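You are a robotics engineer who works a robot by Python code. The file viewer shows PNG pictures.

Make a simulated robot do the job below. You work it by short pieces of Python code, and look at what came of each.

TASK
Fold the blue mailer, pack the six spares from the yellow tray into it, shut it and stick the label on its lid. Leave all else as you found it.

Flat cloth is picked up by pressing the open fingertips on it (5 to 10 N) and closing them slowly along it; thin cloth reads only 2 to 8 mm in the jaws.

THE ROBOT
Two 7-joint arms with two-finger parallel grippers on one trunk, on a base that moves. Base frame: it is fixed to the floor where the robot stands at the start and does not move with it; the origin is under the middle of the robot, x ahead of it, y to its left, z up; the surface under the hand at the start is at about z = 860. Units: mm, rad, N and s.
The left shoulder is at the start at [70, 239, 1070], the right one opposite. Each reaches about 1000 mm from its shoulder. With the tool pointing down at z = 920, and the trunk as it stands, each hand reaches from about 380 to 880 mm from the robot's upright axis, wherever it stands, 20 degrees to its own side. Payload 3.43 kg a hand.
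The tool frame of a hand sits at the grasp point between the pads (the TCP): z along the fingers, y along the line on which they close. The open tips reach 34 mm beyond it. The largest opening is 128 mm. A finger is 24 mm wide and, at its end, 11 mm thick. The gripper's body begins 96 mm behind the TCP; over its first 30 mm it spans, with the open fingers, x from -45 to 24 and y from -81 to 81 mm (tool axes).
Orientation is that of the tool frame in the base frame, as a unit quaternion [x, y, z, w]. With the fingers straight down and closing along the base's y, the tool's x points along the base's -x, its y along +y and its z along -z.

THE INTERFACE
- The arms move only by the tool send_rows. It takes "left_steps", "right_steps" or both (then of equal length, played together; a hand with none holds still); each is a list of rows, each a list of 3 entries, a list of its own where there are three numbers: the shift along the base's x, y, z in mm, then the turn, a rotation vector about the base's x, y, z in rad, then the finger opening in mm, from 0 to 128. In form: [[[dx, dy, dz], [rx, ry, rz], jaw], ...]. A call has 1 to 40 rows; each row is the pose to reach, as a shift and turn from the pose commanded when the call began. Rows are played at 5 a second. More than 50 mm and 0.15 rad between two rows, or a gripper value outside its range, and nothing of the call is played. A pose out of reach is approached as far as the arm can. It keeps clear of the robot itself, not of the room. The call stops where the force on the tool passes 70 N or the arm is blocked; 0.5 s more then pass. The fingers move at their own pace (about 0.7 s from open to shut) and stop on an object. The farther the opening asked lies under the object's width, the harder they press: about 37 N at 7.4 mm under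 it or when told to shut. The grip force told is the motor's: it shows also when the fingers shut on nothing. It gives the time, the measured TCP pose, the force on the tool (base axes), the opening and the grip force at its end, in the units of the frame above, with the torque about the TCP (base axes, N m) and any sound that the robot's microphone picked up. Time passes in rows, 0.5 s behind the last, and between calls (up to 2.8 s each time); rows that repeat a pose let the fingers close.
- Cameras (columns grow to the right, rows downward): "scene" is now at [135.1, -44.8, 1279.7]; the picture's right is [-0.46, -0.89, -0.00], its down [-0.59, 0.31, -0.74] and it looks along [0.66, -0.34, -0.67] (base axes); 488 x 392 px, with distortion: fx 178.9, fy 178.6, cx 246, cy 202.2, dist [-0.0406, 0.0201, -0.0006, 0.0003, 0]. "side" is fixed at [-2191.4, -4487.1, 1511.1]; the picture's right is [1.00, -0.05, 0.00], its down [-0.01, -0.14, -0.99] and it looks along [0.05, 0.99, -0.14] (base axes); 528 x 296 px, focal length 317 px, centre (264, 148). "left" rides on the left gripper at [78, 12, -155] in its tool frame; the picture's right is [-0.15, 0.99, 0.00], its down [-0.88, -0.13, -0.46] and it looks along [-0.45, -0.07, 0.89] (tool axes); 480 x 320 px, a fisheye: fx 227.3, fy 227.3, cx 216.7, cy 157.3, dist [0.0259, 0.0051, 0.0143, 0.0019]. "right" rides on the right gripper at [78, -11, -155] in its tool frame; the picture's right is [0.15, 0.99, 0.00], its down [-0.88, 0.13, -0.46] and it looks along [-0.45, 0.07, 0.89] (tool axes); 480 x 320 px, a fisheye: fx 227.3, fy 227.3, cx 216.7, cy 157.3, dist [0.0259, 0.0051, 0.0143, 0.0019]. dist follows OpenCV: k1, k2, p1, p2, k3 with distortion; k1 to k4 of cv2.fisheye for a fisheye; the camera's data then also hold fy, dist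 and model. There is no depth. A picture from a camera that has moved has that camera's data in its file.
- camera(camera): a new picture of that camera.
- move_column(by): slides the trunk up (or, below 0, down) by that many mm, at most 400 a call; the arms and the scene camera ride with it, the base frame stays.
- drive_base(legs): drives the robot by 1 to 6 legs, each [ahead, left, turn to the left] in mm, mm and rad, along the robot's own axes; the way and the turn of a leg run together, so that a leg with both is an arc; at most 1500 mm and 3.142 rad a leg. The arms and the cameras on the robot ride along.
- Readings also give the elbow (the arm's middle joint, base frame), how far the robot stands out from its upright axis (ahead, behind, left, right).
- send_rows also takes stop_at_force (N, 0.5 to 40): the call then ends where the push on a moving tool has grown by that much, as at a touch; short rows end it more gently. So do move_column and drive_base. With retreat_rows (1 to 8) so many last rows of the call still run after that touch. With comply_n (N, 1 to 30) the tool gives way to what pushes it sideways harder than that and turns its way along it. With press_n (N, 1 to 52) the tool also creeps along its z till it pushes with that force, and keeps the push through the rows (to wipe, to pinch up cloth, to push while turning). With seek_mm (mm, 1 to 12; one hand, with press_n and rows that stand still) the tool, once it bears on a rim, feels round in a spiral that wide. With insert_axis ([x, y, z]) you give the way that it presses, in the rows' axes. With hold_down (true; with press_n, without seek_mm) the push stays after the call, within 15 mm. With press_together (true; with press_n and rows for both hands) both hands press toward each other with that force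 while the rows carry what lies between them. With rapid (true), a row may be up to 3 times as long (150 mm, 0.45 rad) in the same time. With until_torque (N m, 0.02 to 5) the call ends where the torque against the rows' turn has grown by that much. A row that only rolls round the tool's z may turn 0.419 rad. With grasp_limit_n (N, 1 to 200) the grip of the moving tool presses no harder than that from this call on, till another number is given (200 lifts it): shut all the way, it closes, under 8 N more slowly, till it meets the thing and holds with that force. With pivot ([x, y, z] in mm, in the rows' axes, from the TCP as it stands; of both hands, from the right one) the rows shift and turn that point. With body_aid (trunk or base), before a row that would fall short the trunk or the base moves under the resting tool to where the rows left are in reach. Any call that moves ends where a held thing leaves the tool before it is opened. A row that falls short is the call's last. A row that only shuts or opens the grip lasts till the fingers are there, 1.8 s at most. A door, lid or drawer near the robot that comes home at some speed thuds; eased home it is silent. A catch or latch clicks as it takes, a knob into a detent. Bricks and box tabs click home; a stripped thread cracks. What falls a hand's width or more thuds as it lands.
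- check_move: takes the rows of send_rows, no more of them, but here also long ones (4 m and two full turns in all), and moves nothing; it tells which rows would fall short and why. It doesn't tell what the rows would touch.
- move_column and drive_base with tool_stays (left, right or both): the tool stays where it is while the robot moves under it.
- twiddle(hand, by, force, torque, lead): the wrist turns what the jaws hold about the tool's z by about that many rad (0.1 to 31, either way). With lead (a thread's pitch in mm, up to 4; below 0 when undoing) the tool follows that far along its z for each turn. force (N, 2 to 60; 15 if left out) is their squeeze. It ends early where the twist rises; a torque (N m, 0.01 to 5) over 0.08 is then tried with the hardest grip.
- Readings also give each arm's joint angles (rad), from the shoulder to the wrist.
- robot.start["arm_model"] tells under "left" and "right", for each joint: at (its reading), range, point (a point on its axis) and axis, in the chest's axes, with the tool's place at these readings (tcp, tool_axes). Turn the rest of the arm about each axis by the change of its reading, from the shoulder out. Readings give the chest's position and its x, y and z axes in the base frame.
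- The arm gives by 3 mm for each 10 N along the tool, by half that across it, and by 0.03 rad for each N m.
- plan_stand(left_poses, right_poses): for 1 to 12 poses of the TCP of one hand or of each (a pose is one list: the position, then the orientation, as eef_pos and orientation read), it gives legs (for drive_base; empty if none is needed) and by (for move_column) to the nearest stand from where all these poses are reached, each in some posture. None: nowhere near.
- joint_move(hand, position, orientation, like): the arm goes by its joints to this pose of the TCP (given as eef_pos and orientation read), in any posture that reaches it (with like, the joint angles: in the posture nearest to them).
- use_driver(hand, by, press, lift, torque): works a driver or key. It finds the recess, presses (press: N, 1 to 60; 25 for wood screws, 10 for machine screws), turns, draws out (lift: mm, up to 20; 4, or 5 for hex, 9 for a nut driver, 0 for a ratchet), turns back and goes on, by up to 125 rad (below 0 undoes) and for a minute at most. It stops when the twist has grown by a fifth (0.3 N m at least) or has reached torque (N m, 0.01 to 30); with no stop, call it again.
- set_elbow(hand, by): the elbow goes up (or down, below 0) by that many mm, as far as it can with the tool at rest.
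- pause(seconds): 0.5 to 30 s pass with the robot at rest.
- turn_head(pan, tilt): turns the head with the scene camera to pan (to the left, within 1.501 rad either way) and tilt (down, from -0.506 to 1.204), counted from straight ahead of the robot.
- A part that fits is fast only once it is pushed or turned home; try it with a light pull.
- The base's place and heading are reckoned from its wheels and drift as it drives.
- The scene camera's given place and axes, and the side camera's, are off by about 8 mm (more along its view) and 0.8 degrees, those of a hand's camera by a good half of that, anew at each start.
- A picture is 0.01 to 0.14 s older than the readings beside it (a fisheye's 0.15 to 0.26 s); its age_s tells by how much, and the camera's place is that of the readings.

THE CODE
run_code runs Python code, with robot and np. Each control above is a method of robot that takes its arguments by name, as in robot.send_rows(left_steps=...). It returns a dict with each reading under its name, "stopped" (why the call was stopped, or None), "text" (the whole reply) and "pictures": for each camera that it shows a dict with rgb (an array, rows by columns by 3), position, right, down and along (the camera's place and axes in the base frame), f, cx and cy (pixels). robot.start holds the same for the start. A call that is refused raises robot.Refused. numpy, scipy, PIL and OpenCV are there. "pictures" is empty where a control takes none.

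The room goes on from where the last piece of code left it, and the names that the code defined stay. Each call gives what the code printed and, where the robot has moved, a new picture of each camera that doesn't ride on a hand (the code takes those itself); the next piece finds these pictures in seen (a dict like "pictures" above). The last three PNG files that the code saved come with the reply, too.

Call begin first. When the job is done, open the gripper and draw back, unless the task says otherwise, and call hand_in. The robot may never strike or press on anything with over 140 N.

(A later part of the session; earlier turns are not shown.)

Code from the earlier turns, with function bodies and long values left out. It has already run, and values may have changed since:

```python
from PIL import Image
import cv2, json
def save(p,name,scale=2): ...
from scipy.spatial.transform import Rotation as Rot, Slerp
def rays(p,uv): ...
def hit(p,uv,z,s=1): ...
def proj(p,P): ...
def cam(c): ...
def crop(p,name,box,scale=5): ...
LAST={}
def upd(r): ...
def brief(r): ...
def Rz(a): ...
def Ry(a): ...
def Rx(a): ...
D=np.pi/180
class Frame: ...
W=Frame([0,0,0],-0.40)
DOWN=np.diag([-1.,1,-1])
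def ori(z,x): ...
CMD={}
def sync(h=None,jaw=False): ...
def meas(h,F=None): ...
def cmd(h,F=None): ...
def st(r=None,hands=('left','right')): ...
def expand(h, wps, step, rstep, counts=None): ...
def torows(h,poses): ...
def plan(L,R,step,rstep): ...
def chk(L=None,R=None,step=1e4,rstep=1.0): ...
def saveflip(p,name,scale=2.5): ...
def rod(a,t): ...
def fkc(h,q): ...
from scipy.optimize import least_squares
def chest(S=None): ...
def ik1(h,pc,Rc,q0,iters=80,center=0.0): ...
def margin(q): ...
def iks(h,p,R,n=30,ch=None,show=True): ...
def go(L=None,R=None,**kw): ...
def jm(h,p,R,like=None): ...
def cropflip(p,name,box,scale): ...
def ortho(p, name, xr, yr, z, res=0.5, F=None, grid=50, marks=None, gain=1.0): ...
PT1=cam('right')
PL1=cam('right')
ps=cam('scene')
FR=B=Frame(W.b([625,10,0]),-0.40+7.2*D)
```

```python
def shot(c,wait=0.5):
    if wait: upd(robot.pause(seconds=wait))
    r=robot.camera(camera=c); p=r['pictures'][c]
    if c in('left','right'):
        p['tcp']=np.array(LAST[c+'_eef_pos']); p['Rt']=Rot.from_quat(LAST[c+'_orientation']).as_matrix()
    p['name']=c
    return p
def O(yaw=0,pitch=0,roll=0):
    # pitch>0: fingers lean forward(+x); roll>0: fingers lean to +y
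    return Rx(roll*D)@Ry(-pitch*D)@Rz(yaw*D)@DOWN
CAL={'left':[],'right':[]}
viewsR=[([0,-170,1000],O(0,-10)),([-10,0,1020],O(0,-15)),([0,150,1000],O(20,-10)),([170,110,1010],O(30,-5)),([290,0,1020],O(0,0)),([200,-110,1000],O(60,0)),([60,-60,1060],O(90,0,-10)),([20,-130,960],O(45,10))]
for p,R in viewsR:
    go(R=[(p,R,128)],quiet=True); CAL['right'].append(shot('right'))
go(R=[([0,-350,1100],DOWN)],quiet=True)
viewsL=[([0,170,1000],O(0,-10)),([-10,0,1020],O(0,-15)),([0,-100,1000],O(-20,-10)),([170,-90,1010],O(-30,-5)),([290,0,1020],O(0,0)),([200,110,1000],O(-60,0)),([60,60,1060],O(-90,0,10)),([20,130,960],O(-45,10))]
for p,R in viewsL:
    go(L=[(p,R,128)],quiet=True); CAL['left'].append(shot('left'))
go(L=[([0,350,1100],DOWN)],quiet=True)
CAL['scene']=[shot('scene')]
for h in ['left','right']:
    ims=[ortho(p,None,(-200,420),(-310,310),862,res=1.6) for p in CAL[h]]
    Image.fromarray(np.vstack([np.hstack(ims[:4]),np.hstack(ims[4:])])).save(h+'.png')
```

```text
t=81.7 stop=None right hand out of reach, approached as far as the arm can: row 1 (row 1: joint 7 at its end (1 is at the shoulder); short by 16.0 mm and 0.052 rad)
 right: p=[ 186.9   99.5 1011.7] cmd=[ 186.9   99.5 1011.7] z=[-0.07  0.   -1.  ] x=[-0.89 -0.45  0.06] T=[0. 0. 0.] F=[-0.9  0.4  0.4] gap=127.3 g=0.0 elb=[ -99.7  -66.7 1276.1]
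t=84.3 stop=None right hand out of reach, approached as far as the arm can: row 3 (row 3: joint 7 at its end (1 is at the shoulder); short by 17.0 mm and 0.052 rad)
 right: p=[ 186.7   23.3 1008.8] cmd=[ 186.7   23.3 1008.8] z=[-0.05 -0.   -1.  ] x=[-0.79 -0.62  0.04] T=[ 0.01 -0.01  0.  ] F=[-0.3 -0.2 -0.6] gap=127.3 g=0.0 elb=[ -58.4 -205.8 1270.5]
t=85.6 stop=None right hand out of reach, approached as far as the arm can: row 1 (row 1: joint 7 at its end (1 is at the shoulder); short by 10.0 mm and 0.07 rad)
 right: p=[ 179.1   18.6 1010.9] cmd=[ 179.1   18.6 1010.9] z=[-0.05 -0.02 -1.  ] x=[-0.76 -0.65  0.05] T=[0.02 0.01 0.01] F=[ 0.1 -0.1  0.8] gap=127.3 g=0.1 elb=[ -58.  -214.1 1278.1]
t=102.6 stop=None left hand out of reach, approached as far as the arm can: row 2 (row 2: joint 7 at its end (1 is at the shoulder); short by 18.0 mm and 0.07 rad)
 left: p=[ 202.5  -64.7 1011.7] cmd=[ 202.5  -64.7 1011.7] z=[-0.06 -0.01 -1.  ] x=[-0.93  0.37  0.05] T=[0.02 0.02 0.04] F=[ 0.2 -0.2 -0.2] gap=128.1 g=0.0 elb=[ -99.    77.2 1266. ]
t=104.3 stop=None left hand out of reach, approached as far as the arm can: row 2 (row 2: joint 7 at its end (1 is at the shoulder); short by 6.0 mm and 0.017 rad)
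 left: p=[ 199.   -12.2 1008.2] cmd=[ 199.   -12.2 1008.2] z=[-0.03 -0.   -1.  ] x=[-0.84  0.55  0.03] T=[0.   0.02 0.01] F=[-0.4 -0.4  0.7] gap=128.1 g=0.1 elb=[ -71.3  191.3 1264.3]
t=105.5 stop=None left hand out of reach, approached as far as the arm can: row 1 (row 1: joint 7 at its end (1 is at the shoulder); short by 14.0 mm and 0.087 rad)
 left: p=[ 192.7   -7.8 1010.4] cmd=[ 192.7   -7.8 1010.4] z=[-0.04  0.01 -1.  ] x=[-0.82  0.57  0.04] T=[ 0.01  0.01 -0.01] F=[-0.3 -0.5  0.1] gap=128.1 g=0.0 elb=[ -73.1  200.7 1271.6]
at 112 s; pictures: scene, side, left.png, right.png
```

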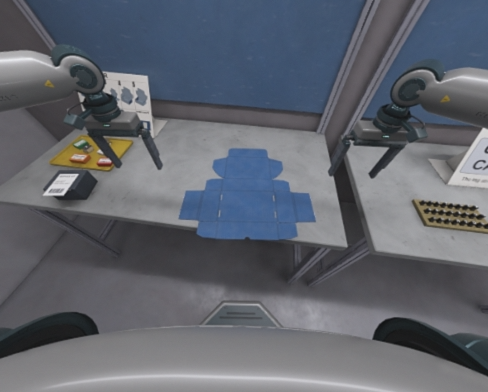

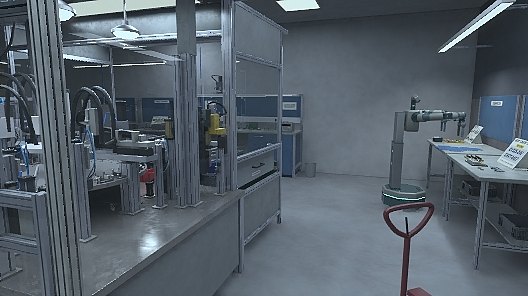

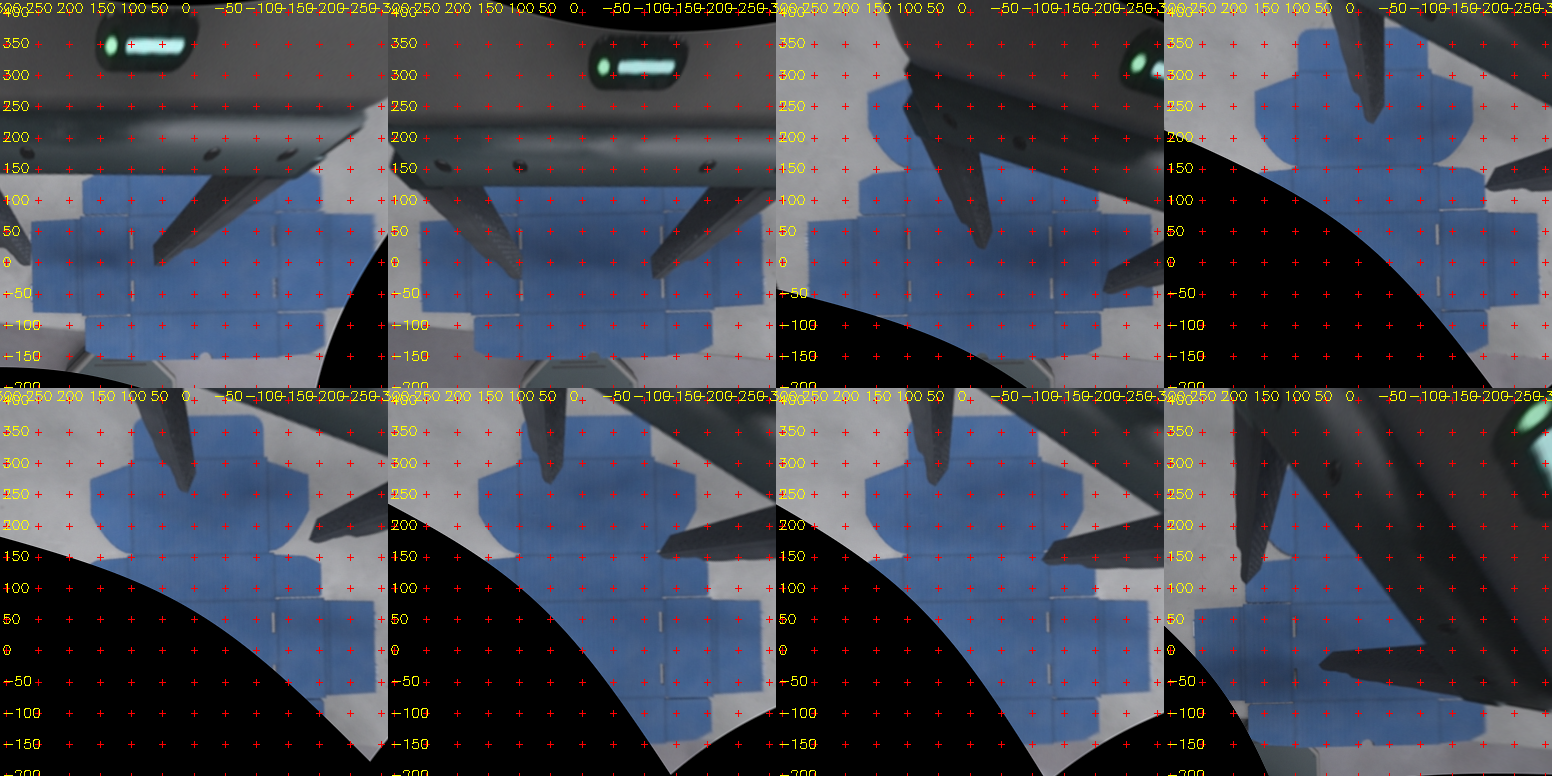

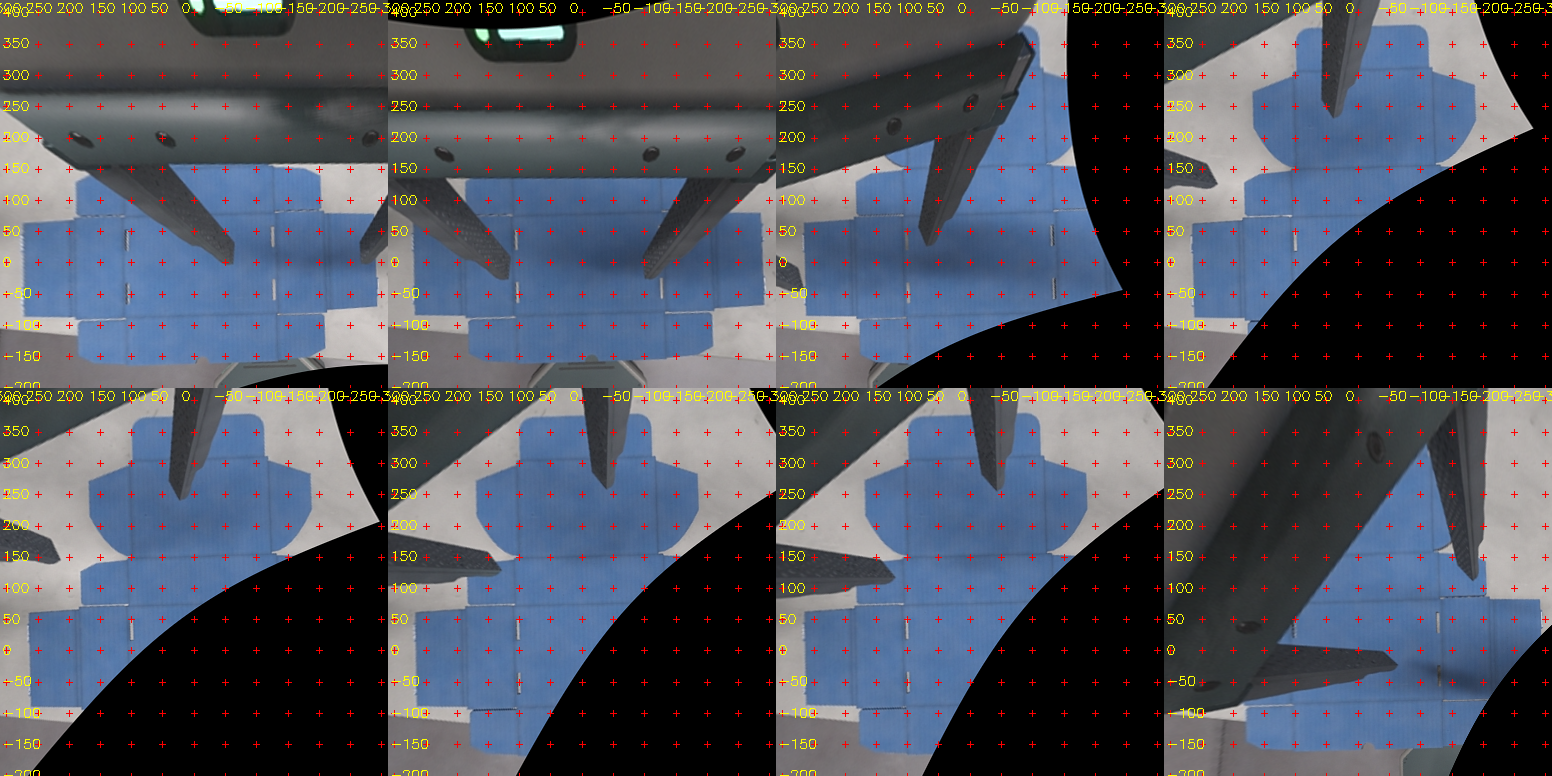

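```python
def fk(h,q):
    c,A=chest(); p,R,pts,_=fkc(h,q)
    return FR.l(c+A@p), FR.R.T@A@R, FR.l(c+pts@A.T)
def flipwrist(h):
    q=np.array(LAST[h+'_joint angles']); q1=q.copy(); q1[5]=0.15*np.sign(q[5])
    p,R,_=fk(h,q1); print('via',p)
    jm(h,p,R,like=q1)
    q=np.array(LAST[h+'_joint angles']); q2=q.copy(); q2[4]-=np.pi*np.sign(q[4]); q2[5]*=-1; q2[6]-=np.pi*np.sign(q[6])
    p,R=meas(h); jm(h,p,R,like=q2)
for h in ['left','right']:
    print(LAST[h+'_joint angles'])
    flipwrist(h)
```

```text
[1.723, 1.007, -1.644, 1.887, -1.48, 1.593, -2.29]
via [ 147.3  177.1 1309.5]
t=115.2 stop=None
 left: p=[ 147.4  177.5 1309.7] cmd=[ 147.4  177.5 1309.7] z=[ 0.65 -0.75 -0.12] x=[-0.62 -0.43 -0.66] T=[0.02 0.03 0.02] F=[ 0.6 -0.2  0.6] gap=128.1 g=0.1 elb=[-256.6  590.9 1317.2]
[1.689, 1.018, -1.578, 1.897, -1.485, 0.192, -2.293]
t=120.8 stop=None
 left: p=[ 146.9  178.5 1308.6] cmd=[ 146.9  178.5 1308.6] z=[ 0.65 -0.75 -0.13] x=[-0.62 -0.42 -0.66] T=[0.   0.03 0.01] F=[-0.1 -0.9 -0.3] gap=128.1 g=0.1 elb=[-258.   585.2 1331.1]
[1.728, 1.019, -1.651, 1.895, 1.723, -0.152, 0.787]
[1.726, 1.049, -1.656, 1.923, -1.478, 1.583, -2.248]
via [ 144.8 -167.1 1305.4]
t=123.8 stop=None
 right: p=[ 145.4 -168.5 1304.6] cmd=[ 145.4 -168.5 1304.6] z=[ 0.62  0.77 -0.14] x=[-0.66  0.43 -0.62] T=[0.   0.02 0.02] F=[-0.2 -0.7 -1.3] gap=127.3 g=0.0 elb=[-239.9 -594.1 1320.1]
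[1.684, 1.051, -1.59, 1.934, -1.567, 0.188, -2.168]
t=129.3 stop=None
 right: p=[ 145.1 -169.5 1305.4] cmd=[ 145.1 -169.5 1305.4] z=[ 0.62  0.77 -0.14] x=[-0.67  0.43 -0.61] T=[-0.01  0.02  0.02] F=[-1.1  0.5  0. ] gap=127.3 g=0.0 elb=[-239.6 -594.8 1313.6]
[1.644, 1.052, -1.546, 1.932, 1.576, -0.206, 0.958]
at 129 s; pictures: scene, side
```

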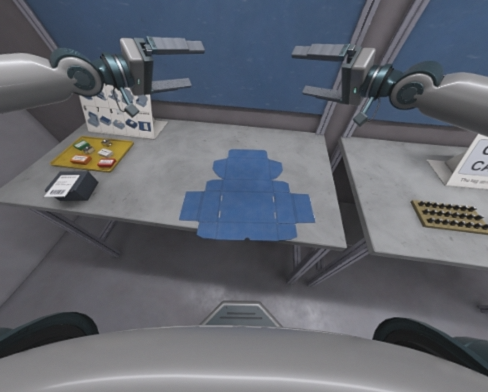

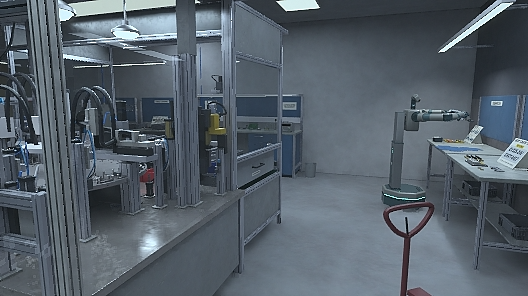

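```python
go(L=[([0,350,1100],DOWN)],R=[([0,-350,1100],DOWN)])
print(LAST['left_joint angles'],LAST['right_joint angles'])
viewsR=[([100,-110,1020],O(60,0)),([100,20,1060],O(90,0,-10)),([50,-60,1020],O(170,10)),([200,20,1000],O(150,10)),([60,-150,1020],O(60,0)),([60,-150,1020],O(-45,0)),([0,-60,1020],O(-80,0,15))]
for p,R in viewsR:
    go(R=[(p,R,128)],quiet=True); CAL['right'].append(shot('right'))
go(R=[([0,-350,1100],DOWN)],quiet=True)
M=np.diag([1,-1,1.])
for p,R in viewsR:
    go(L=[(M@p,M@R@M,128)],quiet=True); CAL['left'].append(shot('left'))
go(L=[([0,350,1100],DOWN)],quiet=True)
for h in ['left','right']:
    ims=[ortho(p,None,(-200,420),(-310,310),862,res=1.6,grid=100) for p in CAL[h][7:]]
    Image.fromarray(np.vstack([np.hstack(ims[:4]),np.hstack(ims[4:])])).save(h+'.png')
```

```text
t=133.0 stop=None
 left: p=[   1.4  349.7 1102.2] cmd=[  -0.  350. 1100.] z=[ 0.01 -0.   -1.  ] x=[-1.   -0.   -0.01] T=[-0.02 -0.03  0.02] F=[ 0.7 -0.4  0.2] gap=128.1 g=0.1 elb=[-251.7  573.1 1384.2]
 right: p=[   2.1 -350.3 1098.7] cmd=[  -0. -350. 1100.] z=[ 0.01  0.   -1.  ] x=[-1.   -0.   -0.01] T=[-0.02  0.02  0.01] F=[-0.3 -0.1 -0.7] gap=127.3 g=0.1 elb=[-241.9 -590.3 1359. ]
[1.965, 0.969, -1.984, 1.885, 1.749, -1.417, 0.838] [1.883, 1.033, -1.866, 1.925, 1.707, -1.485, 0.883]
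at 182 s; pictures: scene, side, left.png, right.png
```

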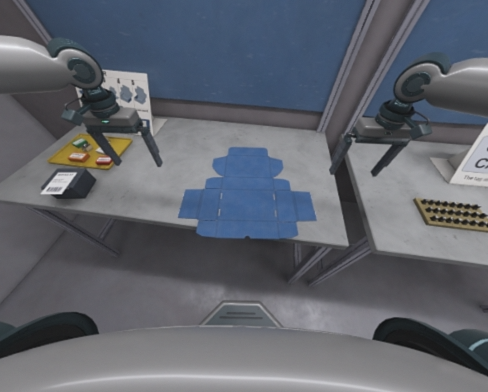

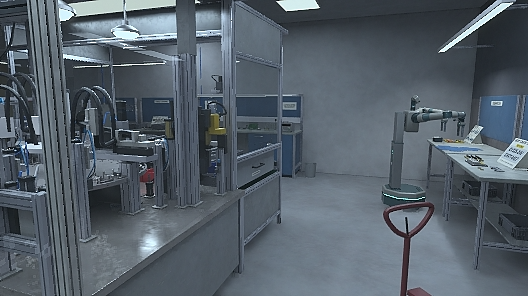

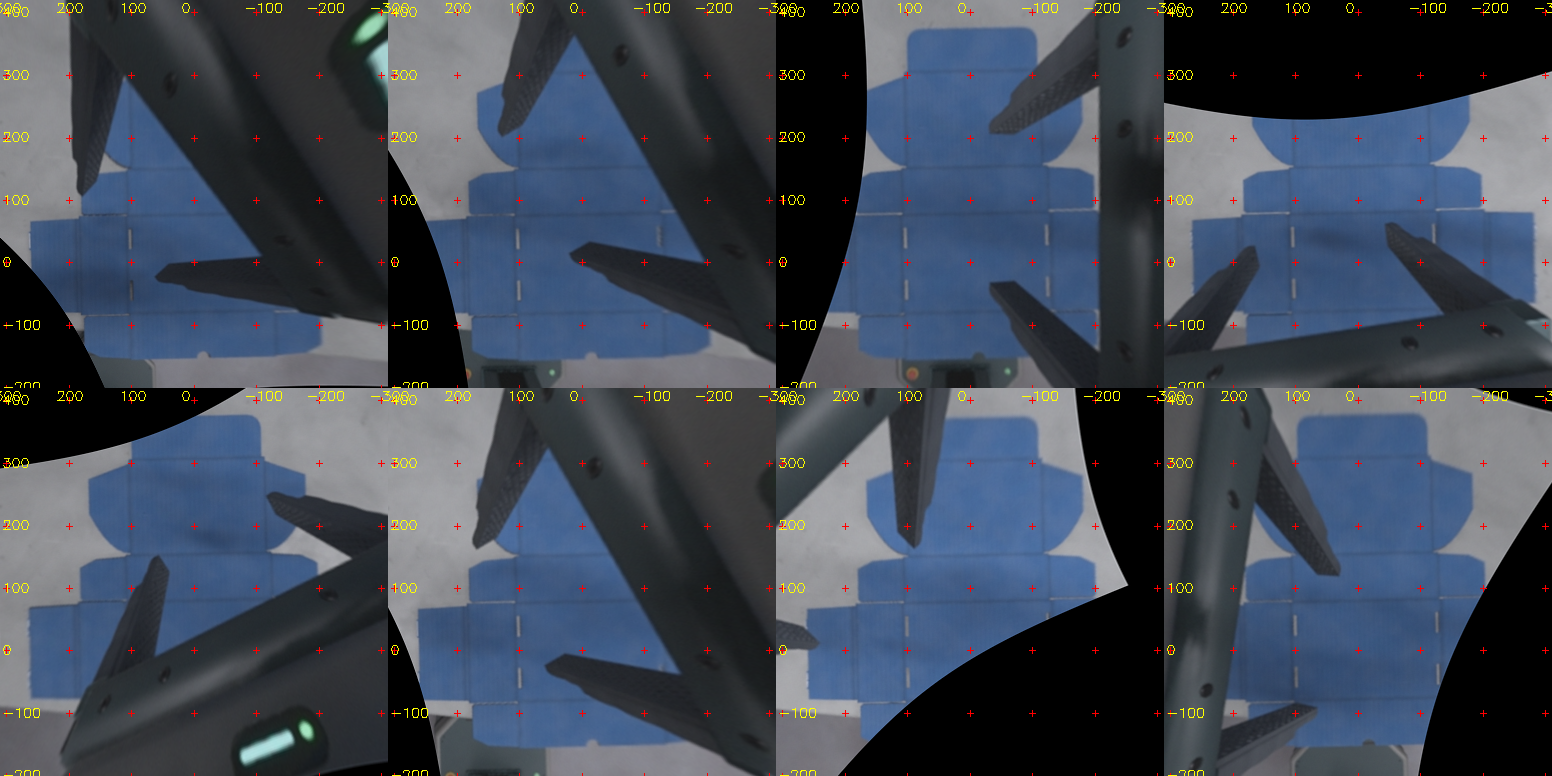

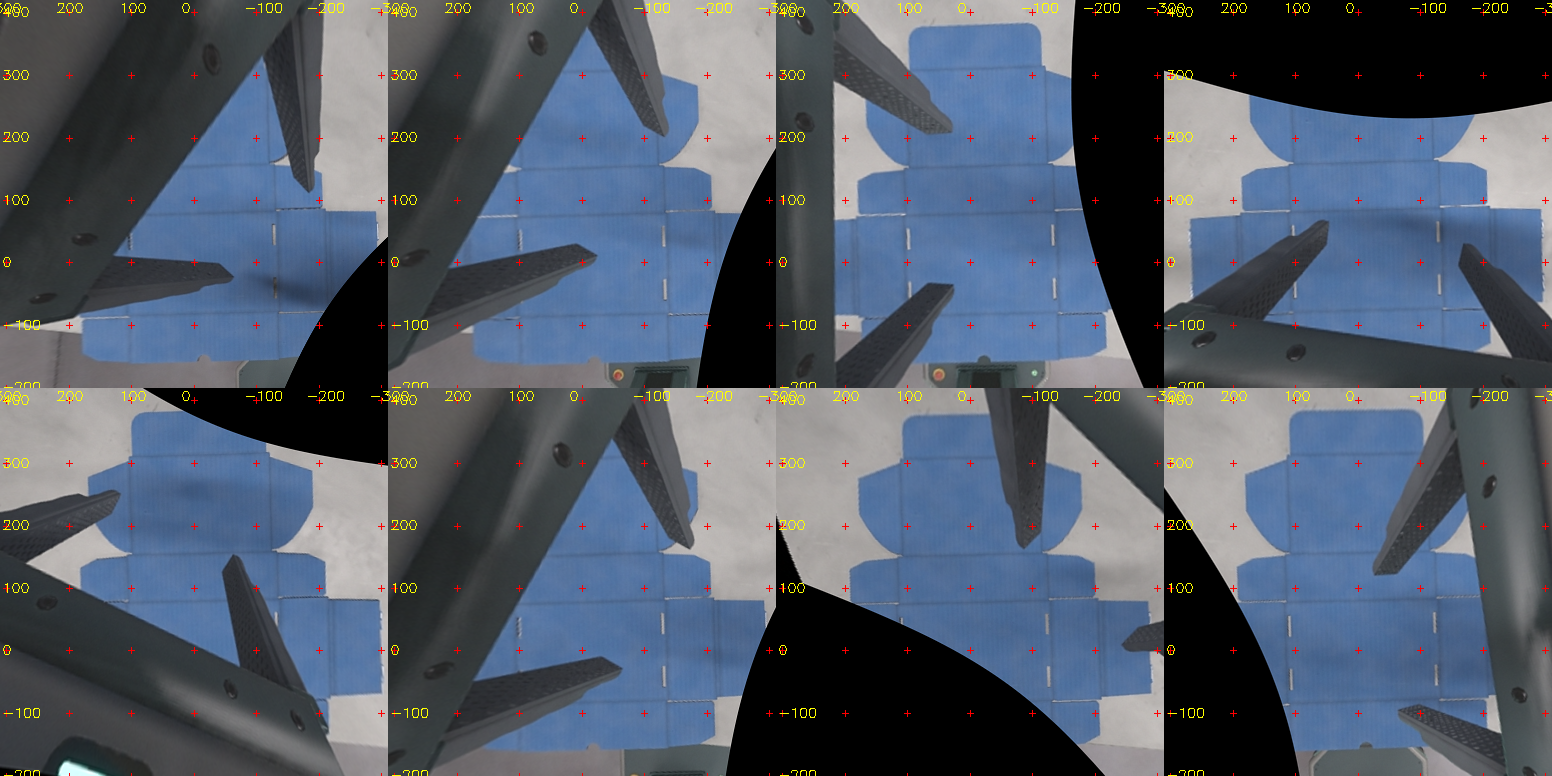

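```python
from scipy import ndimage as ndi
def blueness(rgb):
    f=rgb.astype(float); return f[...,2]-f[...,0]
def gmask(h):
    A=np.array([p['rgb'] for p in CAL[h]]).astype(float)
    mx=A.max(3); bl=(A[...,2]-A[...,0]).max(0)
    m=(bl<30)&(mx.max(0)<125)
    m=ndi.binary_opening(m,iterations=1)
    return ndi.binary_dilation(m,iterations=4)
GM={h:gmask(h) for h in ['left','right']}
def edgepts(p,mask=None):
    b=cv2.GaussianBlur(blueness(p['rgb']),(0,0),0.6)
    br=p['rgb'].astype(float).mean(2)
    hi=ndi.maximum_filter(b,7); lo=ndi.minimum_filter(b,7)
    s=b-(hi+lo)/2; ok=(hi-lo>40)&(hi>50)
    if mask is not None: ok&=~mask
    pts=[]
    a=(s[:,:-1]*s[:,1:]<0)&ok[:,:-1]&ok[:,1:]; v,u=np.nonzero(a); pts.append(np.c_[u+s[v,u]/(s[v,u]-s[v,u+1]),v])
    a=(s[:-1]*s[1:]<0)&ok[:-1]&ok[1:]; v,u=np.nonzero(a); pts.append(np.c_[u,v+s[v,u]/(s[v,u]-s[v+1,u])])
    return np.vstack(pts)
def camM(p): return np.stack([p['right'],p['down'],p['along']],1)
DATA=[]
for h in ['left','right','scene']:
    for p in CAL[h]:
        uv=edgepts(p,GM.get(h)); d=rays(p,uv); Mx=camM(p)
        P=B.l(hit(p,uv,862)); k=(P[:,0]>-200)&(P[:,0]<420)&(np.abs(P[:,1])<320)&(d[:,2]<0)
        DATA.append((h,np.array(p['position']),Mx,(d@Mx)[k]))
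# segments: axis(0: x=const,1: y=const), param idx, sign, range
SEG=[(0,0,-1,20,110),(1,1,1,-128,-92),(0,2,-1,210,262),(0,2,1,210,262),(1,3,1,-14,14),(1,1,1,92,125),(1,4,1,245,275),(1,5,1,322,355),(0,6,1,0,75),(1,7,1,30,50),(1,7,1,-50,-30)]
x0=np.r_[np.zeros(18),0,-10,-1.0*D,154,190,74,272,174,104,377,274]
ZB=861.5
def back(x):
    out=[]
    Fb=Frame(B.b([x[18],x[19],0]),B.yaw+x[20])
    for h,o,Mx,dc in DATA:
        i=['left','right','scene'].index(h)*6
        o2=o+Mx@x[i:i+3]; d=dc@(Mx@Rot.from_rotvec(x[i+3:i+6]/500).as_matrix()).T
        P=o2+d*((ZB-o2[2])/d[:,2])[:,None]
        out.append(Fb.l(P)[:,:2])
    P=np.vstack(out); return P,Fb
x=x0.copy()
for tol in [14,8,5,3,2.5]:
    P,_=back(x); Q=np.c_[P[:,0],np.abs(P[:,1])]; sel=[]
    for ax,pi,sg,lo,hi in SEG:
        sel.append(np.nonzero((np.abs(Q[:,ax]-sg*x[21+pi])<tol)&(Q[:,1-ax]>lo)&(Q[:,1-ax]<hi))[0])
    def res(x):
        P,_=back(x); Q=np.c_[P[:,0],np.abs(P[:,1])]
        return np.r_[np.concatenate([Q[s,ax]-sg*x[21+pi] for s,(ax,pi,sg,lo,hi) in zip(sel,SEG)]),x[:18]*0.5]
    r=least_squares(res,x,loss='soft_l1'); x=r.x
    print(tol,sum(map(len,sel)),np.std(r.fun))
print(x[:18].reshape(3,6),x[18:20],x[20]/D,x[21:])
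XC={h:x[i*6:i*6+6].copy() for i,h in enumerate(['left','right','scene'])}
P,B0=back(x)
im=np.full((1200,1200,3),255,np.uint8)
for q in P:
    i,j=int((400-q[0])*2),int((300-q[1])*2)
    if 0<=i<1200 and 0<=j<1200: im[i,j]=0
Image.fromarray(im).save('r1.png')
```

```text
14 9140 1.6364891536214383
8 9519 0.9666749415006445
5 9515 0.9458695514997176
3 9483 0.925375145803135
2.5 9343 0.8679709154035661
[[  1.7  -0.1  -2.4  -1.4   0.6  -1. ]
 [  1.6  -2.5   5.1  -6.9  -4.    1.5]
 [  4.6   0.5  -2.7   0.6   6.6 -10.3]] [  0.9 -12.7] 1.3947049510570462 [154.2 192.4  74.9 275.7 175.5 105.  378.1 277. ]
at 182 s; pictures: r1.png
```

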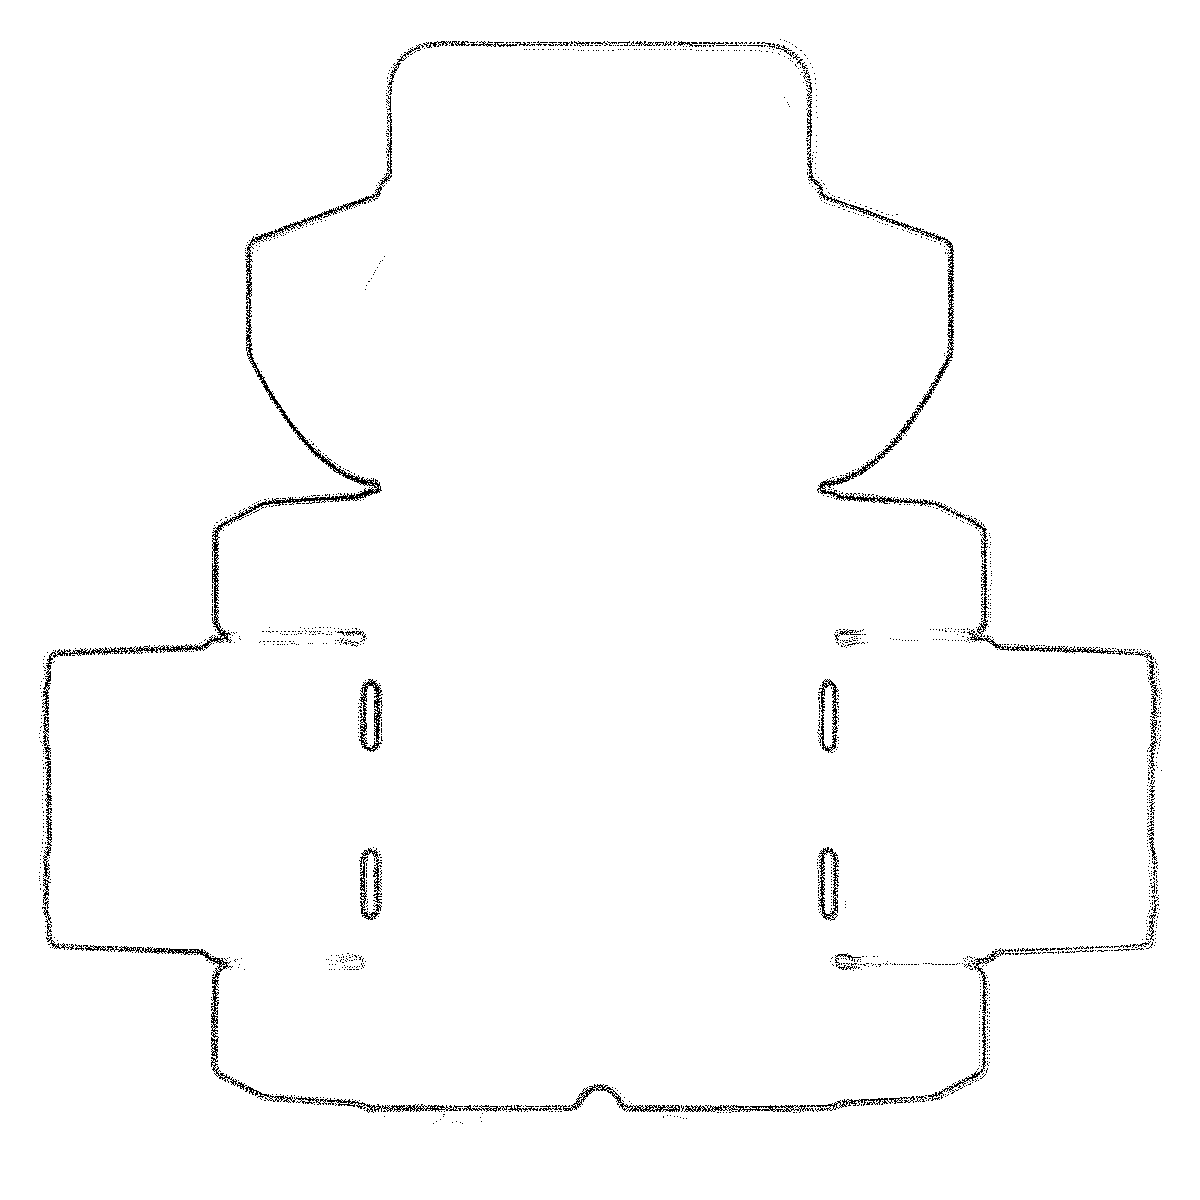

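```python
def corr(p,h):
    if p.get('corr'): return p
    q=dict(p); Mx=camM(p); x=XC[h]
    q['position']=np.array(p['position'])+Mx@x[:3]
    M2=Mx@Rot.from_rotvec(x[3:]/500).as_matrix()
    q['right'],q['down'],q['along']=M2.T; q['corr']=True
    return q
_shot=shot
def shot(c,wait=0.5): return corr(_shot(c,wait),c)
FR=B=B0
acc=0;ws=0
for h in ['right','left']:
    for p in CAL[h]:
        q=corr(p,h)
        im=ortho(q,None,(-170,390),(-290,290),861.5,res=0.45,grid=0).astype(float)
        m=dict(q); m['rgb']=np.repeat((~GM[h])[...,None],3,2).astype(np.uint8)*255
        w=ortho(m,None,(-170,390),(-290,290),861.5,res=0.45,grid=0)[...,0]>250
        w=ndi.binary_erosion(w,iterations=5)*(3 if h=='right' else 1)
        g=im[...,2]; sm=cv2.GaussianBlur(g*(w>0),(0,0),12)/np.maximum(cv2.GaussianBlur((w>0)*1.,(0,0),12),1e-3)
        acc=acc+(g-sm)*w; ws=ws+w
MOS=acc/np.maximum(ws,1)
Image.fromarray(np.clip(128+MOS*10,0,255).astype(np.uint8)).save('r1.png')
xs=np.arange(390,-170,-0.45); ys=np.arange(290,-290,-0.45)
from scipy.signal import find_peaks
def prof(v,c): 
    v=ndi.gaussian_filter1d(v,1); i,_=find_peaks(-v,prominence=2); print(c[i])
prof(MOS[:,np.abs(ys)<90].mean(1),xs)
for a,b in [(-15,15),(-140,-90),(90,140),(180,280)]: prof(MOS[(xs>a)&(xs<b)].mean(0),ys)
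print(B.l(W.b([490,0,0])),B.l(chest()[0]),B.yaw)
```

```text
[ 375.6  308.6  256.4  153.8  100.7   79.1  -56.8  -79.3  -99.1 -157.2]
[ 274.3  203.2  196.   157.7  120.8   42.1  -27.2  -65.9 -104.2 -120.8 -141.1 -196.  -202.7 -273.4]
[ 197.8  160.9  117.7   98.3  -16.9  -70.9 -117.2 -152.8 -190.6]
[ 191.   117.7   26.8    3.8  -34.4  -80.8 -117.7 -141.1 -191. ]
[ 173.9  109.6   74.    20.5  -48.8 -110.  -173.9]
[-135.6   23.     0. ] [-557.2   19.5 1280.1] -0.24999410036659647
at 182 s; pictures: r1.png
```

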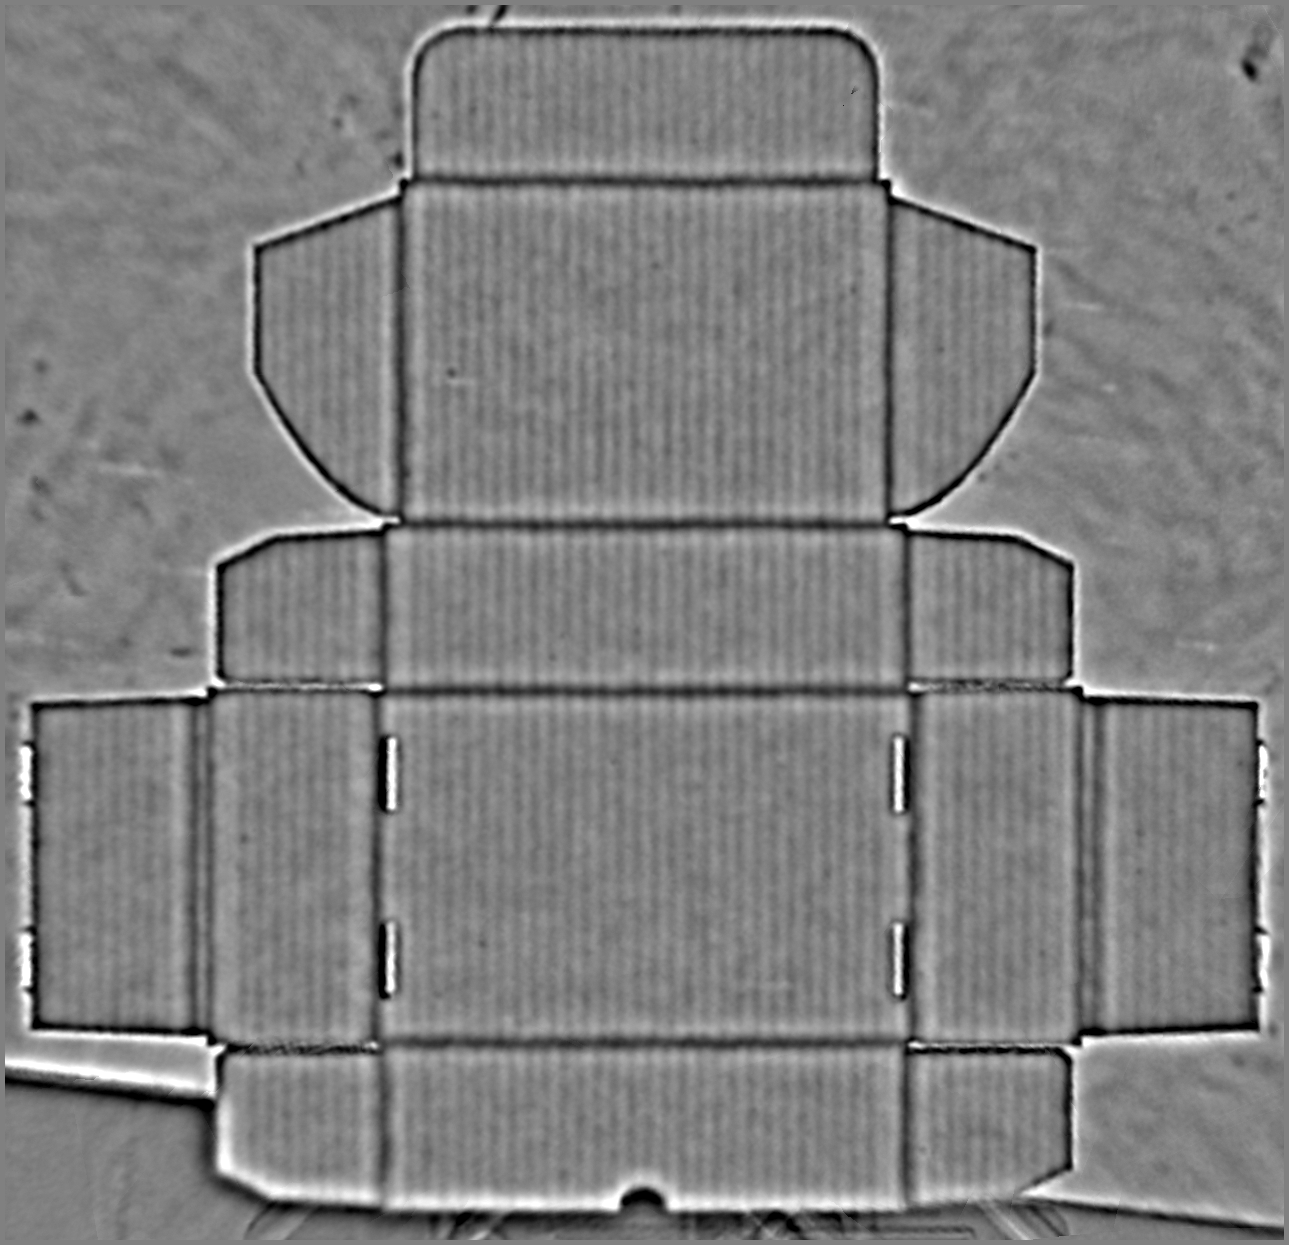

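```python
sync()
Rv=ori([0,np.cos(25*D),-np.sin(25*D)],[0,-np.sin(25*D),-np.cos(25*D)])
go(L=[([0,130,1050],DOWN,40)],R=[([0,-150,1100],O(90,0),128),([0,-40,1090],Rv,128)])
def toolortho(p,h,plane,name,res=0.3):
    # view of tool h in its own x-z or y-z plane
    tp=np.array(LAST[h+'_eef_pos']); R=Rot.from_quat(LAST[h+'_orientation']).as_matrix()
    a=np.arange(-130,130,res); z=np.arange(-260,50,res); Z,A=np.meshgrid(z,a,indexing='ij')
    L=np.zeros(Z.shape+(3,)); L[...,2]=Z; L[...,plane[0]]=A; L[...,1-plane[0]]=plane[1]
    uv=proj(p,L.reshape(-1,3)@R.T+tp).reshape(Z.shape+(2,)).astype(np.float32)
    im=cv2.remap(p['rgb'].astype(np.uint8),uv[...,0],uv[...,1],cv2.INTER_CUBIC); im=(255*(im/255)**0.6).astype(np.uint8).copy()
    for zz in range(-260,50,20):
        cv2.putText(im,str(zz),(0,int((zz+260)/res)+4),0,0.45,(255,255,0))
        for aa in range(-120,130,20): cv2.drawMarker(im,(int((aa+130)/res),int((zz+260)/res)),(255,0,0),0,5)
    for aa in range(-120,130,20): cv2.putText(im,str(aa),(int((aa+130)/res)-12,25),0,0.45,(255,255,0))
    Image.fromarray(im).save(name)
p=shot('right'); toolortho(p,'left',(0,-20),'r1.png')
go(L=[([0,130,1050],O(-90),40)])
p=shot('right'); toolortho(p,'left',(1,-12),'r2.png')
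```

```text
t=187.9 stop=None
 left: p=[  -3.2  128.2 1053. ] cmd=[  -0.  130. 1050.] z=[-0.    0.01 -1.  ] x=[-1. -0.  0.] T=[-0.01 -0.   -0.01] F=[ 0.7  1.1 -0.7] gap=40.4 g=0.0 elb=[-111.6  436.4 1368. ]
 right: p=[   1.7  -39.9 1088.5] cmd=[  -0.  -40. 1090.] z=[-0.    0.91 -0.42] x=[-0.   -0.42 -0.91] T=[-0.    0.01 -0.01] F=[0.1 0.3 0.6] gap=127.3 g=0.0 elb=[-209.4 -525.1 1179.8]
t=192.1 stop=None
 left: p=[   0.2  126.2 1051.4] cmd=[  -0.  130. 1050.] z=[ 0.  0. -1.] x=[-0.01  1.    0.  ] T=[-0.03  0.    0.01] F=[-0.6  1.  -0.4] gap=40.4 g=0.1 elb=[-109.8  445.  1350.2]
at 193 s; pictures: scene, side, r1.png, r2.png
```

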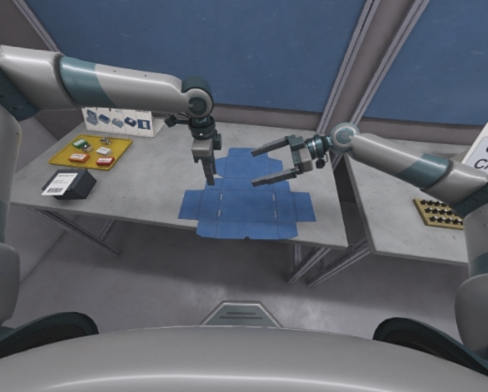

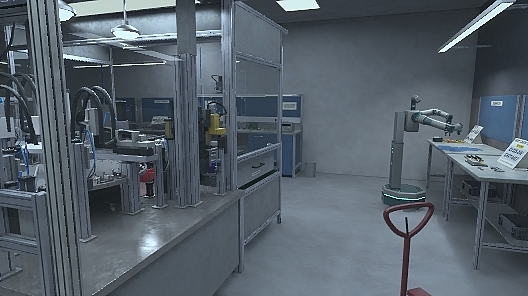

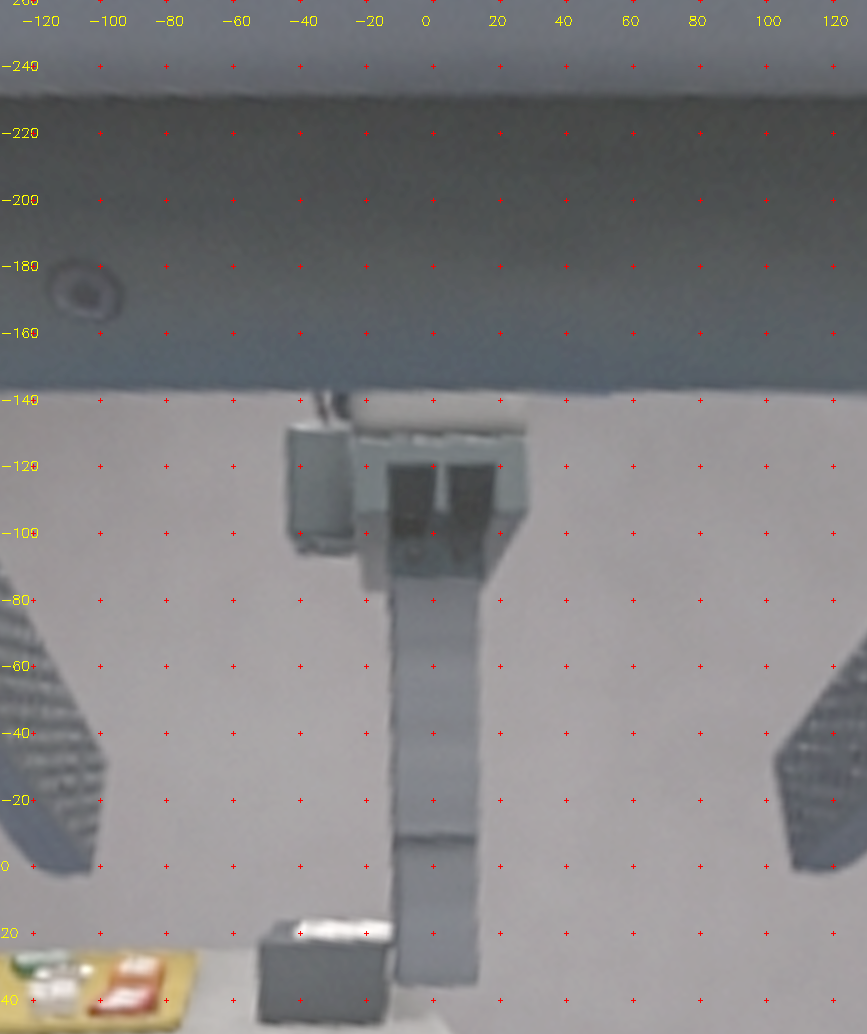

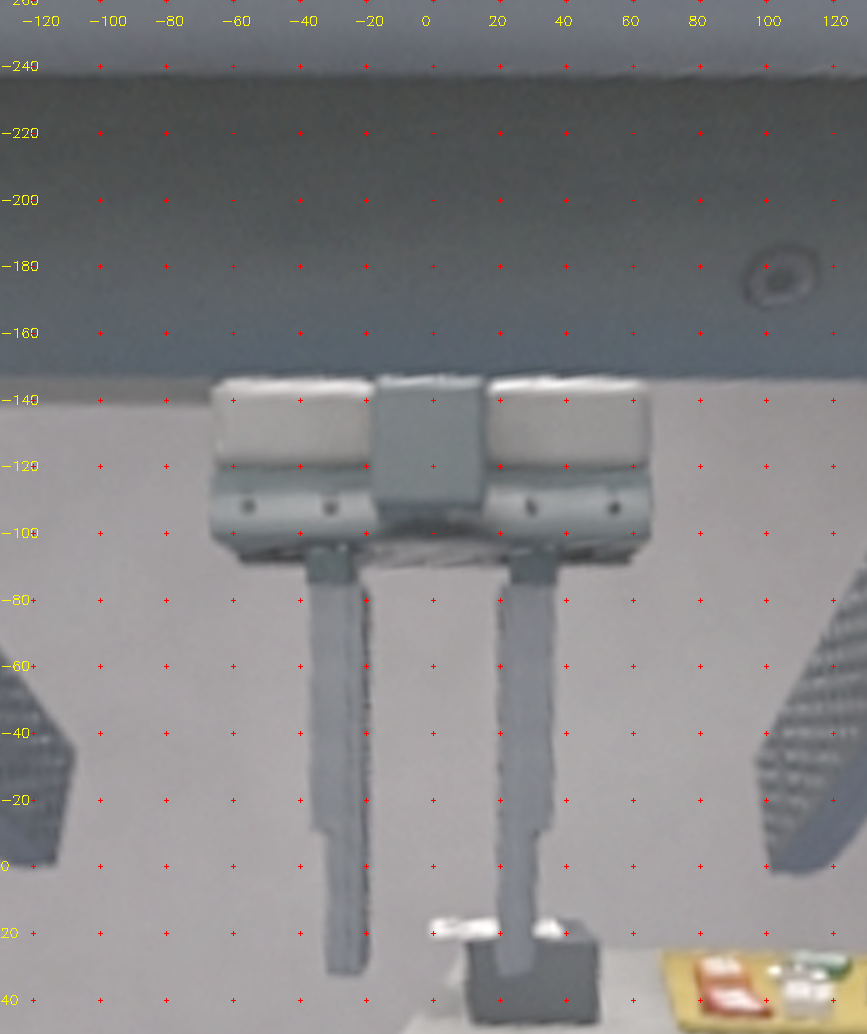

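```python
ZT=860.0; ZM=861.3
def T4(R=np.eye(3),t=(0,0,0)):
    T=np.eye(4);T[:3,:3]=R;T[:3,3]=t;return T
def hinge(pt,ax,a):
    R=rod(np.array(ax,float),a*D); pt=np.array(pt,float); return T4(R,pt-R@pt)
ANG=dict(front=0,back=0,lid=0,tuck=0,efl=0,efr=0,ebl=0,ebr=0,sl=0,sr=0,tl=0,tr=0,il=0,ir=0,dl=0,dr=0)
def panels(A=None,**kw):
    A=dict(A or ANG); A.update(kw); P={}; T={}
    def add(n,Tm,xy):
        v=np.c_[np.array(xy,float),np.full(len(xy),ZM),np.ones(len(xy))]; P[n]=(v@Tm.T)[:,:3]; T[n]=Tm
    I=np.eye(4)
    add('floor',I,[(-79.2,-120.8),(79.2,-120.8),(79.2,120.8),(-79.2,120.8)])
    add('front',hinge((-79.2,0,ZM),(0,1,0),A['front']),[(-79.2,-117.6),(-154.2,-117.6),(-154.2,117.6),(-79.2,117.6)])
    add('back',hinge((79.2,0,ZM),(0,-1,0),A['back']),[(79.2,-117.6),(153.8,-117.6),(153.8,117.6),(79.2,117.6)])
    add('lid',T['back']@hinge((153.8,0,ZM),(0,-1,0),A['lid']),[(153.8,-109.8),(308.6,-109.8),(308.6,109.8),(153.8,109.8)])
    add('tuck',T['lid']@hinge((308.6,0,ZM),(0,-1,0),A['tuck']),[(308.6,-105),(358,-105),(372,-99),(378,-85),(378,85),(372,99),(358,105),(308.6,105)])
    for s,k in ((1,'l'),(-1,'r')):
        ear=[(82,117.6),(82,192.4),(136,192.4),(148,168),(152,117.6)]
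        add('ef'+k,T['front']@hinge((0,s*117.6,ZM),(s,0,0),A['ef'+k]),[(-a,s*b) for a,b in ear])
        add('eb'+k,T['back']@hinge((0,s*117.6,ZM),(s,0,0),A['eb'+k]),[(a,s*b) for a,b in ear])
        add('s'+k,hinge((0,s*120.8,ZM),(s,0,0),A['s'+k]),[(-80,s*120.8),(80,s*120.8),(80,s*196),(-80,s*196)])
        add('t'+k,T['s'+k]@hinge((0,s*196,ZM),(s,0,0),A['t'+k]),[(-77,s*196),(77,s*196),(77,s*203),(-77,s*203)])
        add('i'+k,T['t'+k]@hinge((0,s*203,ZM),(s,0,0),A['i'+k]),[(-76,s*203),(76,s*203),(73,s*275.7),(-73,s*275.7)])
        add('d'+k,T['lid']@hinge((0,s*109.8,ZM),(s,0,0),A['d'+k]),[(a,s*b) for a,b in [(157,109.8),(163,128),(180,149),(221,175.5),(279,175.5),(302,109.8)]])
    return P
def overlay(p,name,P=None,scale=3,box=None,flip=False,F=None,gam=0.8,pts=None):
    F=F or FR
    im=cv2.resize(p['rgb'].astype(np.uint8),None,fx=scale,fy=scale,interpolation=cv2.INTER_CUBIC)
    im=(255*(im/255)**gam).astype(np.uint8)
    for n,v in (P or {}).items():
        v=np.vstack([v,v[:1]]); q=np.vstack([np.linspace(v[i],v[i+1],8) for i in range(len(v)-1)])
        uv=(proj(p,F.b(q))+0.5)*scale-0.5
        cv2.polylines(im,[np.clip(uv,-5000,5000).round().astype(np.int32)],False,(255,230,0),1,cv2.LINE_AA)
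    for q in (pts if pts is not None else []):
        uv=(proj(p,F.b(q))[0]+0.5)*scale-0.5; cv2.drawMarker(im,(int(uv[0]),int(uv[1])),(255,0,0),0,9)
    if box: im=im[int(box[1]*scale):int(box[3]*scale),int(box[0]*scale):int(box[2]*scale)]
    if flip: im=im[::-1,::-1]
    if name: Image.fromarray(im).save(name)
    return im
def gboxes(h,j):
    cy=12 if h=='left' else -11
    b=[((-24,-63,-150),(26,63,-96)),((-45,-17,-136),(-24,17,-96)),((-38,-38,-215),(38,38,-150)),((58,cy-24,-195),(108,cy+24,-145)),((-50,-50,-290),(50,50,-190))]
    for s in (1,-1):
        for (t,z0,z1) in ((11,-10,34),(17,-96,-10)):
            y=sorted([s*j/2,s*(j/2+t)]); b.append(((-12,y[0],z0),(12,y[1],z1)))
    return [(np.array(a,float),np.array(c,float)) for a,c in b]
def gpts(h,p,R,j,d=8):
    out=[]
    for a,c in gboxes(h,j):
        g=np.meshgrid(*[np.linspace(a[i],c[i],max(2,int((c[i]-a[i])/d)+2)) for i in range(3)]); q=np.stack([x.ravel() for x in g],1)
        out.append(q[((q==a)|(q==c)).any(1)])
    return np.vstack(out)@R.T+p
def gdist(h,p,R,j,Q):
    q=(Q-p)@R; best=[]
    for a,c in gboxes(h,j):
        d=np.maximum(a-q,q-c); best.append((np.linalg.norm(np.maximum(d,0),axis=1)+np.minimum(d.max(1),0)).min())
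    return np.array(best)
def hh(Lp,Rp): return gdist('left',np.array(Lp[0],float),Lp[1],Lp[2],gpts('right',np.array(Rp[0],float),Rp[1],Rp[2])).min()
def polypts(v,d=4):
    c=v.mean(0); out=[]
    for i in range(len(v)):
        a,b=v[i],v[(i+1)%len(v)]; n=int(max(np.linalg.norm(a-b),np.linalg.norm(a-c))/d)+2
        s,t=np.meshgrid(np.linspace(0,1,n),np.linspace(0,1,n)); s=s.ravel()[:,None];t=t.ravel()[:,None]
        out.append(c+(a+(b-a)*s-c)*t)
    return np.vstack(out)
def boxclear(h,pose,P,thr=15):
    o={}
    for n,v in P.items():
        d=gdist(h,np.array(pose[0],float),pose[1],pose[2],polypts(v,6))
        if d.min()<thr: o[n]=(round(float(d.min()),1),int(d.argmin()))
    return o
def tip(pt,R,off=(0,0,34)): return np.array(pt,float)-R@np.array(off,float)
def settle(h,n=2,tol=0.8):
    tgt,R,j=cmd(h); bias=np.zeros(3)
    for i in range(n):
        e=tgt-meas(h)[0]
        if np.linalg.norm(e)<tol: break
        bias+=e; go(**{h[0].upper():[(tgt+bias,R,j)]},quiet=True,hold=1)
    CMD[h][0]=FR.b(tgt)
def force(t=1.5):
    r=upd(robot.pause(seconds=t))
    return {h:np.array(r[h+'_mean force'])@FR.R for h in ('left','right')}
def press(h,f=12,n=8,**kw):
    j=CMD[h][2]
    r=upd(robot.send_rows(**{h+'_steps':[[[0,0,0],[0,0,0],float(j)]]*n},press_n=f,hold_down=True,**kw)); sync(h); st(r,[h]); return r
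go(R=[([-50,-200,1100],O(60,0),0),([-180,-100,1050],O(0,20),0)])
go(L=[([25,0,1000],O(-150),128),([25,0,905],O(-180),128)])
print(force())
r=go(L=[([25,0,890],None)],step=1.5,stop_at_force=3)
r=press('left',12); print(force())
p=shot('left'); overlay(p,'r1.png',panels(),2.5)
```

```text
t=196.5 stop=None right hand out of reach, approached as far as the arm can: row 17 (row 17: joint 4 at its end (1 is at the shoulder); short by 19.0 mm and 0.122 rad)
 right: p=[-135.3 -132.2 1064. ] cmd=[-135.3 -132.2 1064. ] z=[ 0.23  0.04 -0.97] x=[-0.91 -0.33 -0.23] T=[-0.02 -0.    0.  ] F=[-0.8 -0.6  0.1] gap=0.1 g=28.5 elb=[-150.1 -476.1 1345.6]
t=199.9 stop=None
 left: p=[ 24.9  -1.4 906.9] cmd=[ 25.  -0. 905.] z=[ 0.   -0.01 -1.  ] x=[ 1. -0.  0.] T=[-0.01 -0.02  0.01] F=[-0.5 -0.2  1. ] gap=127.9 g=0.0 elb=[ -65.9  310.7 1250.2]
{'left': array([-0. , -0.1,  0.2]), 'right': array([-0.2, -0.1,  0.1])}
t=203.8 stop=stopped in row 10 (left hand): the force on the tool changed by as much as was asked; the commanded pose now lies on the row's line, as far along as the tool got
 left: p=[ 23.6  -2.3 898.2] cmd=[ 23.6  -2.3 898.2] z=[ 0. -0. -1.] x=[1. 0. 0.] T=[-0.    0.02 -0.01] F=[-0.3 -0.5  0.7] gap=127.9 g=0.1 elb=[ -68.9  309.7 1242.3]
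t=205.6 stop=None
 left: p=[ 23.6  -2.4 897.8] cmd=[ 23.6  -2.4 897.8] z=[ 0.  0. -1.] x=[1. 0. 0.] T=[0.23 0.07 0.04] F=[-0.6  1.1 11. ] gap=127.9 g=0.0 elb=[ -65.8  306.6 1243.3]
{'left': array([-0.8,  0.6, 11. ]), 'right': array([ 0. , -0.2,  0.2])}
at 208 s; pictures: scene, side, r1.png
```

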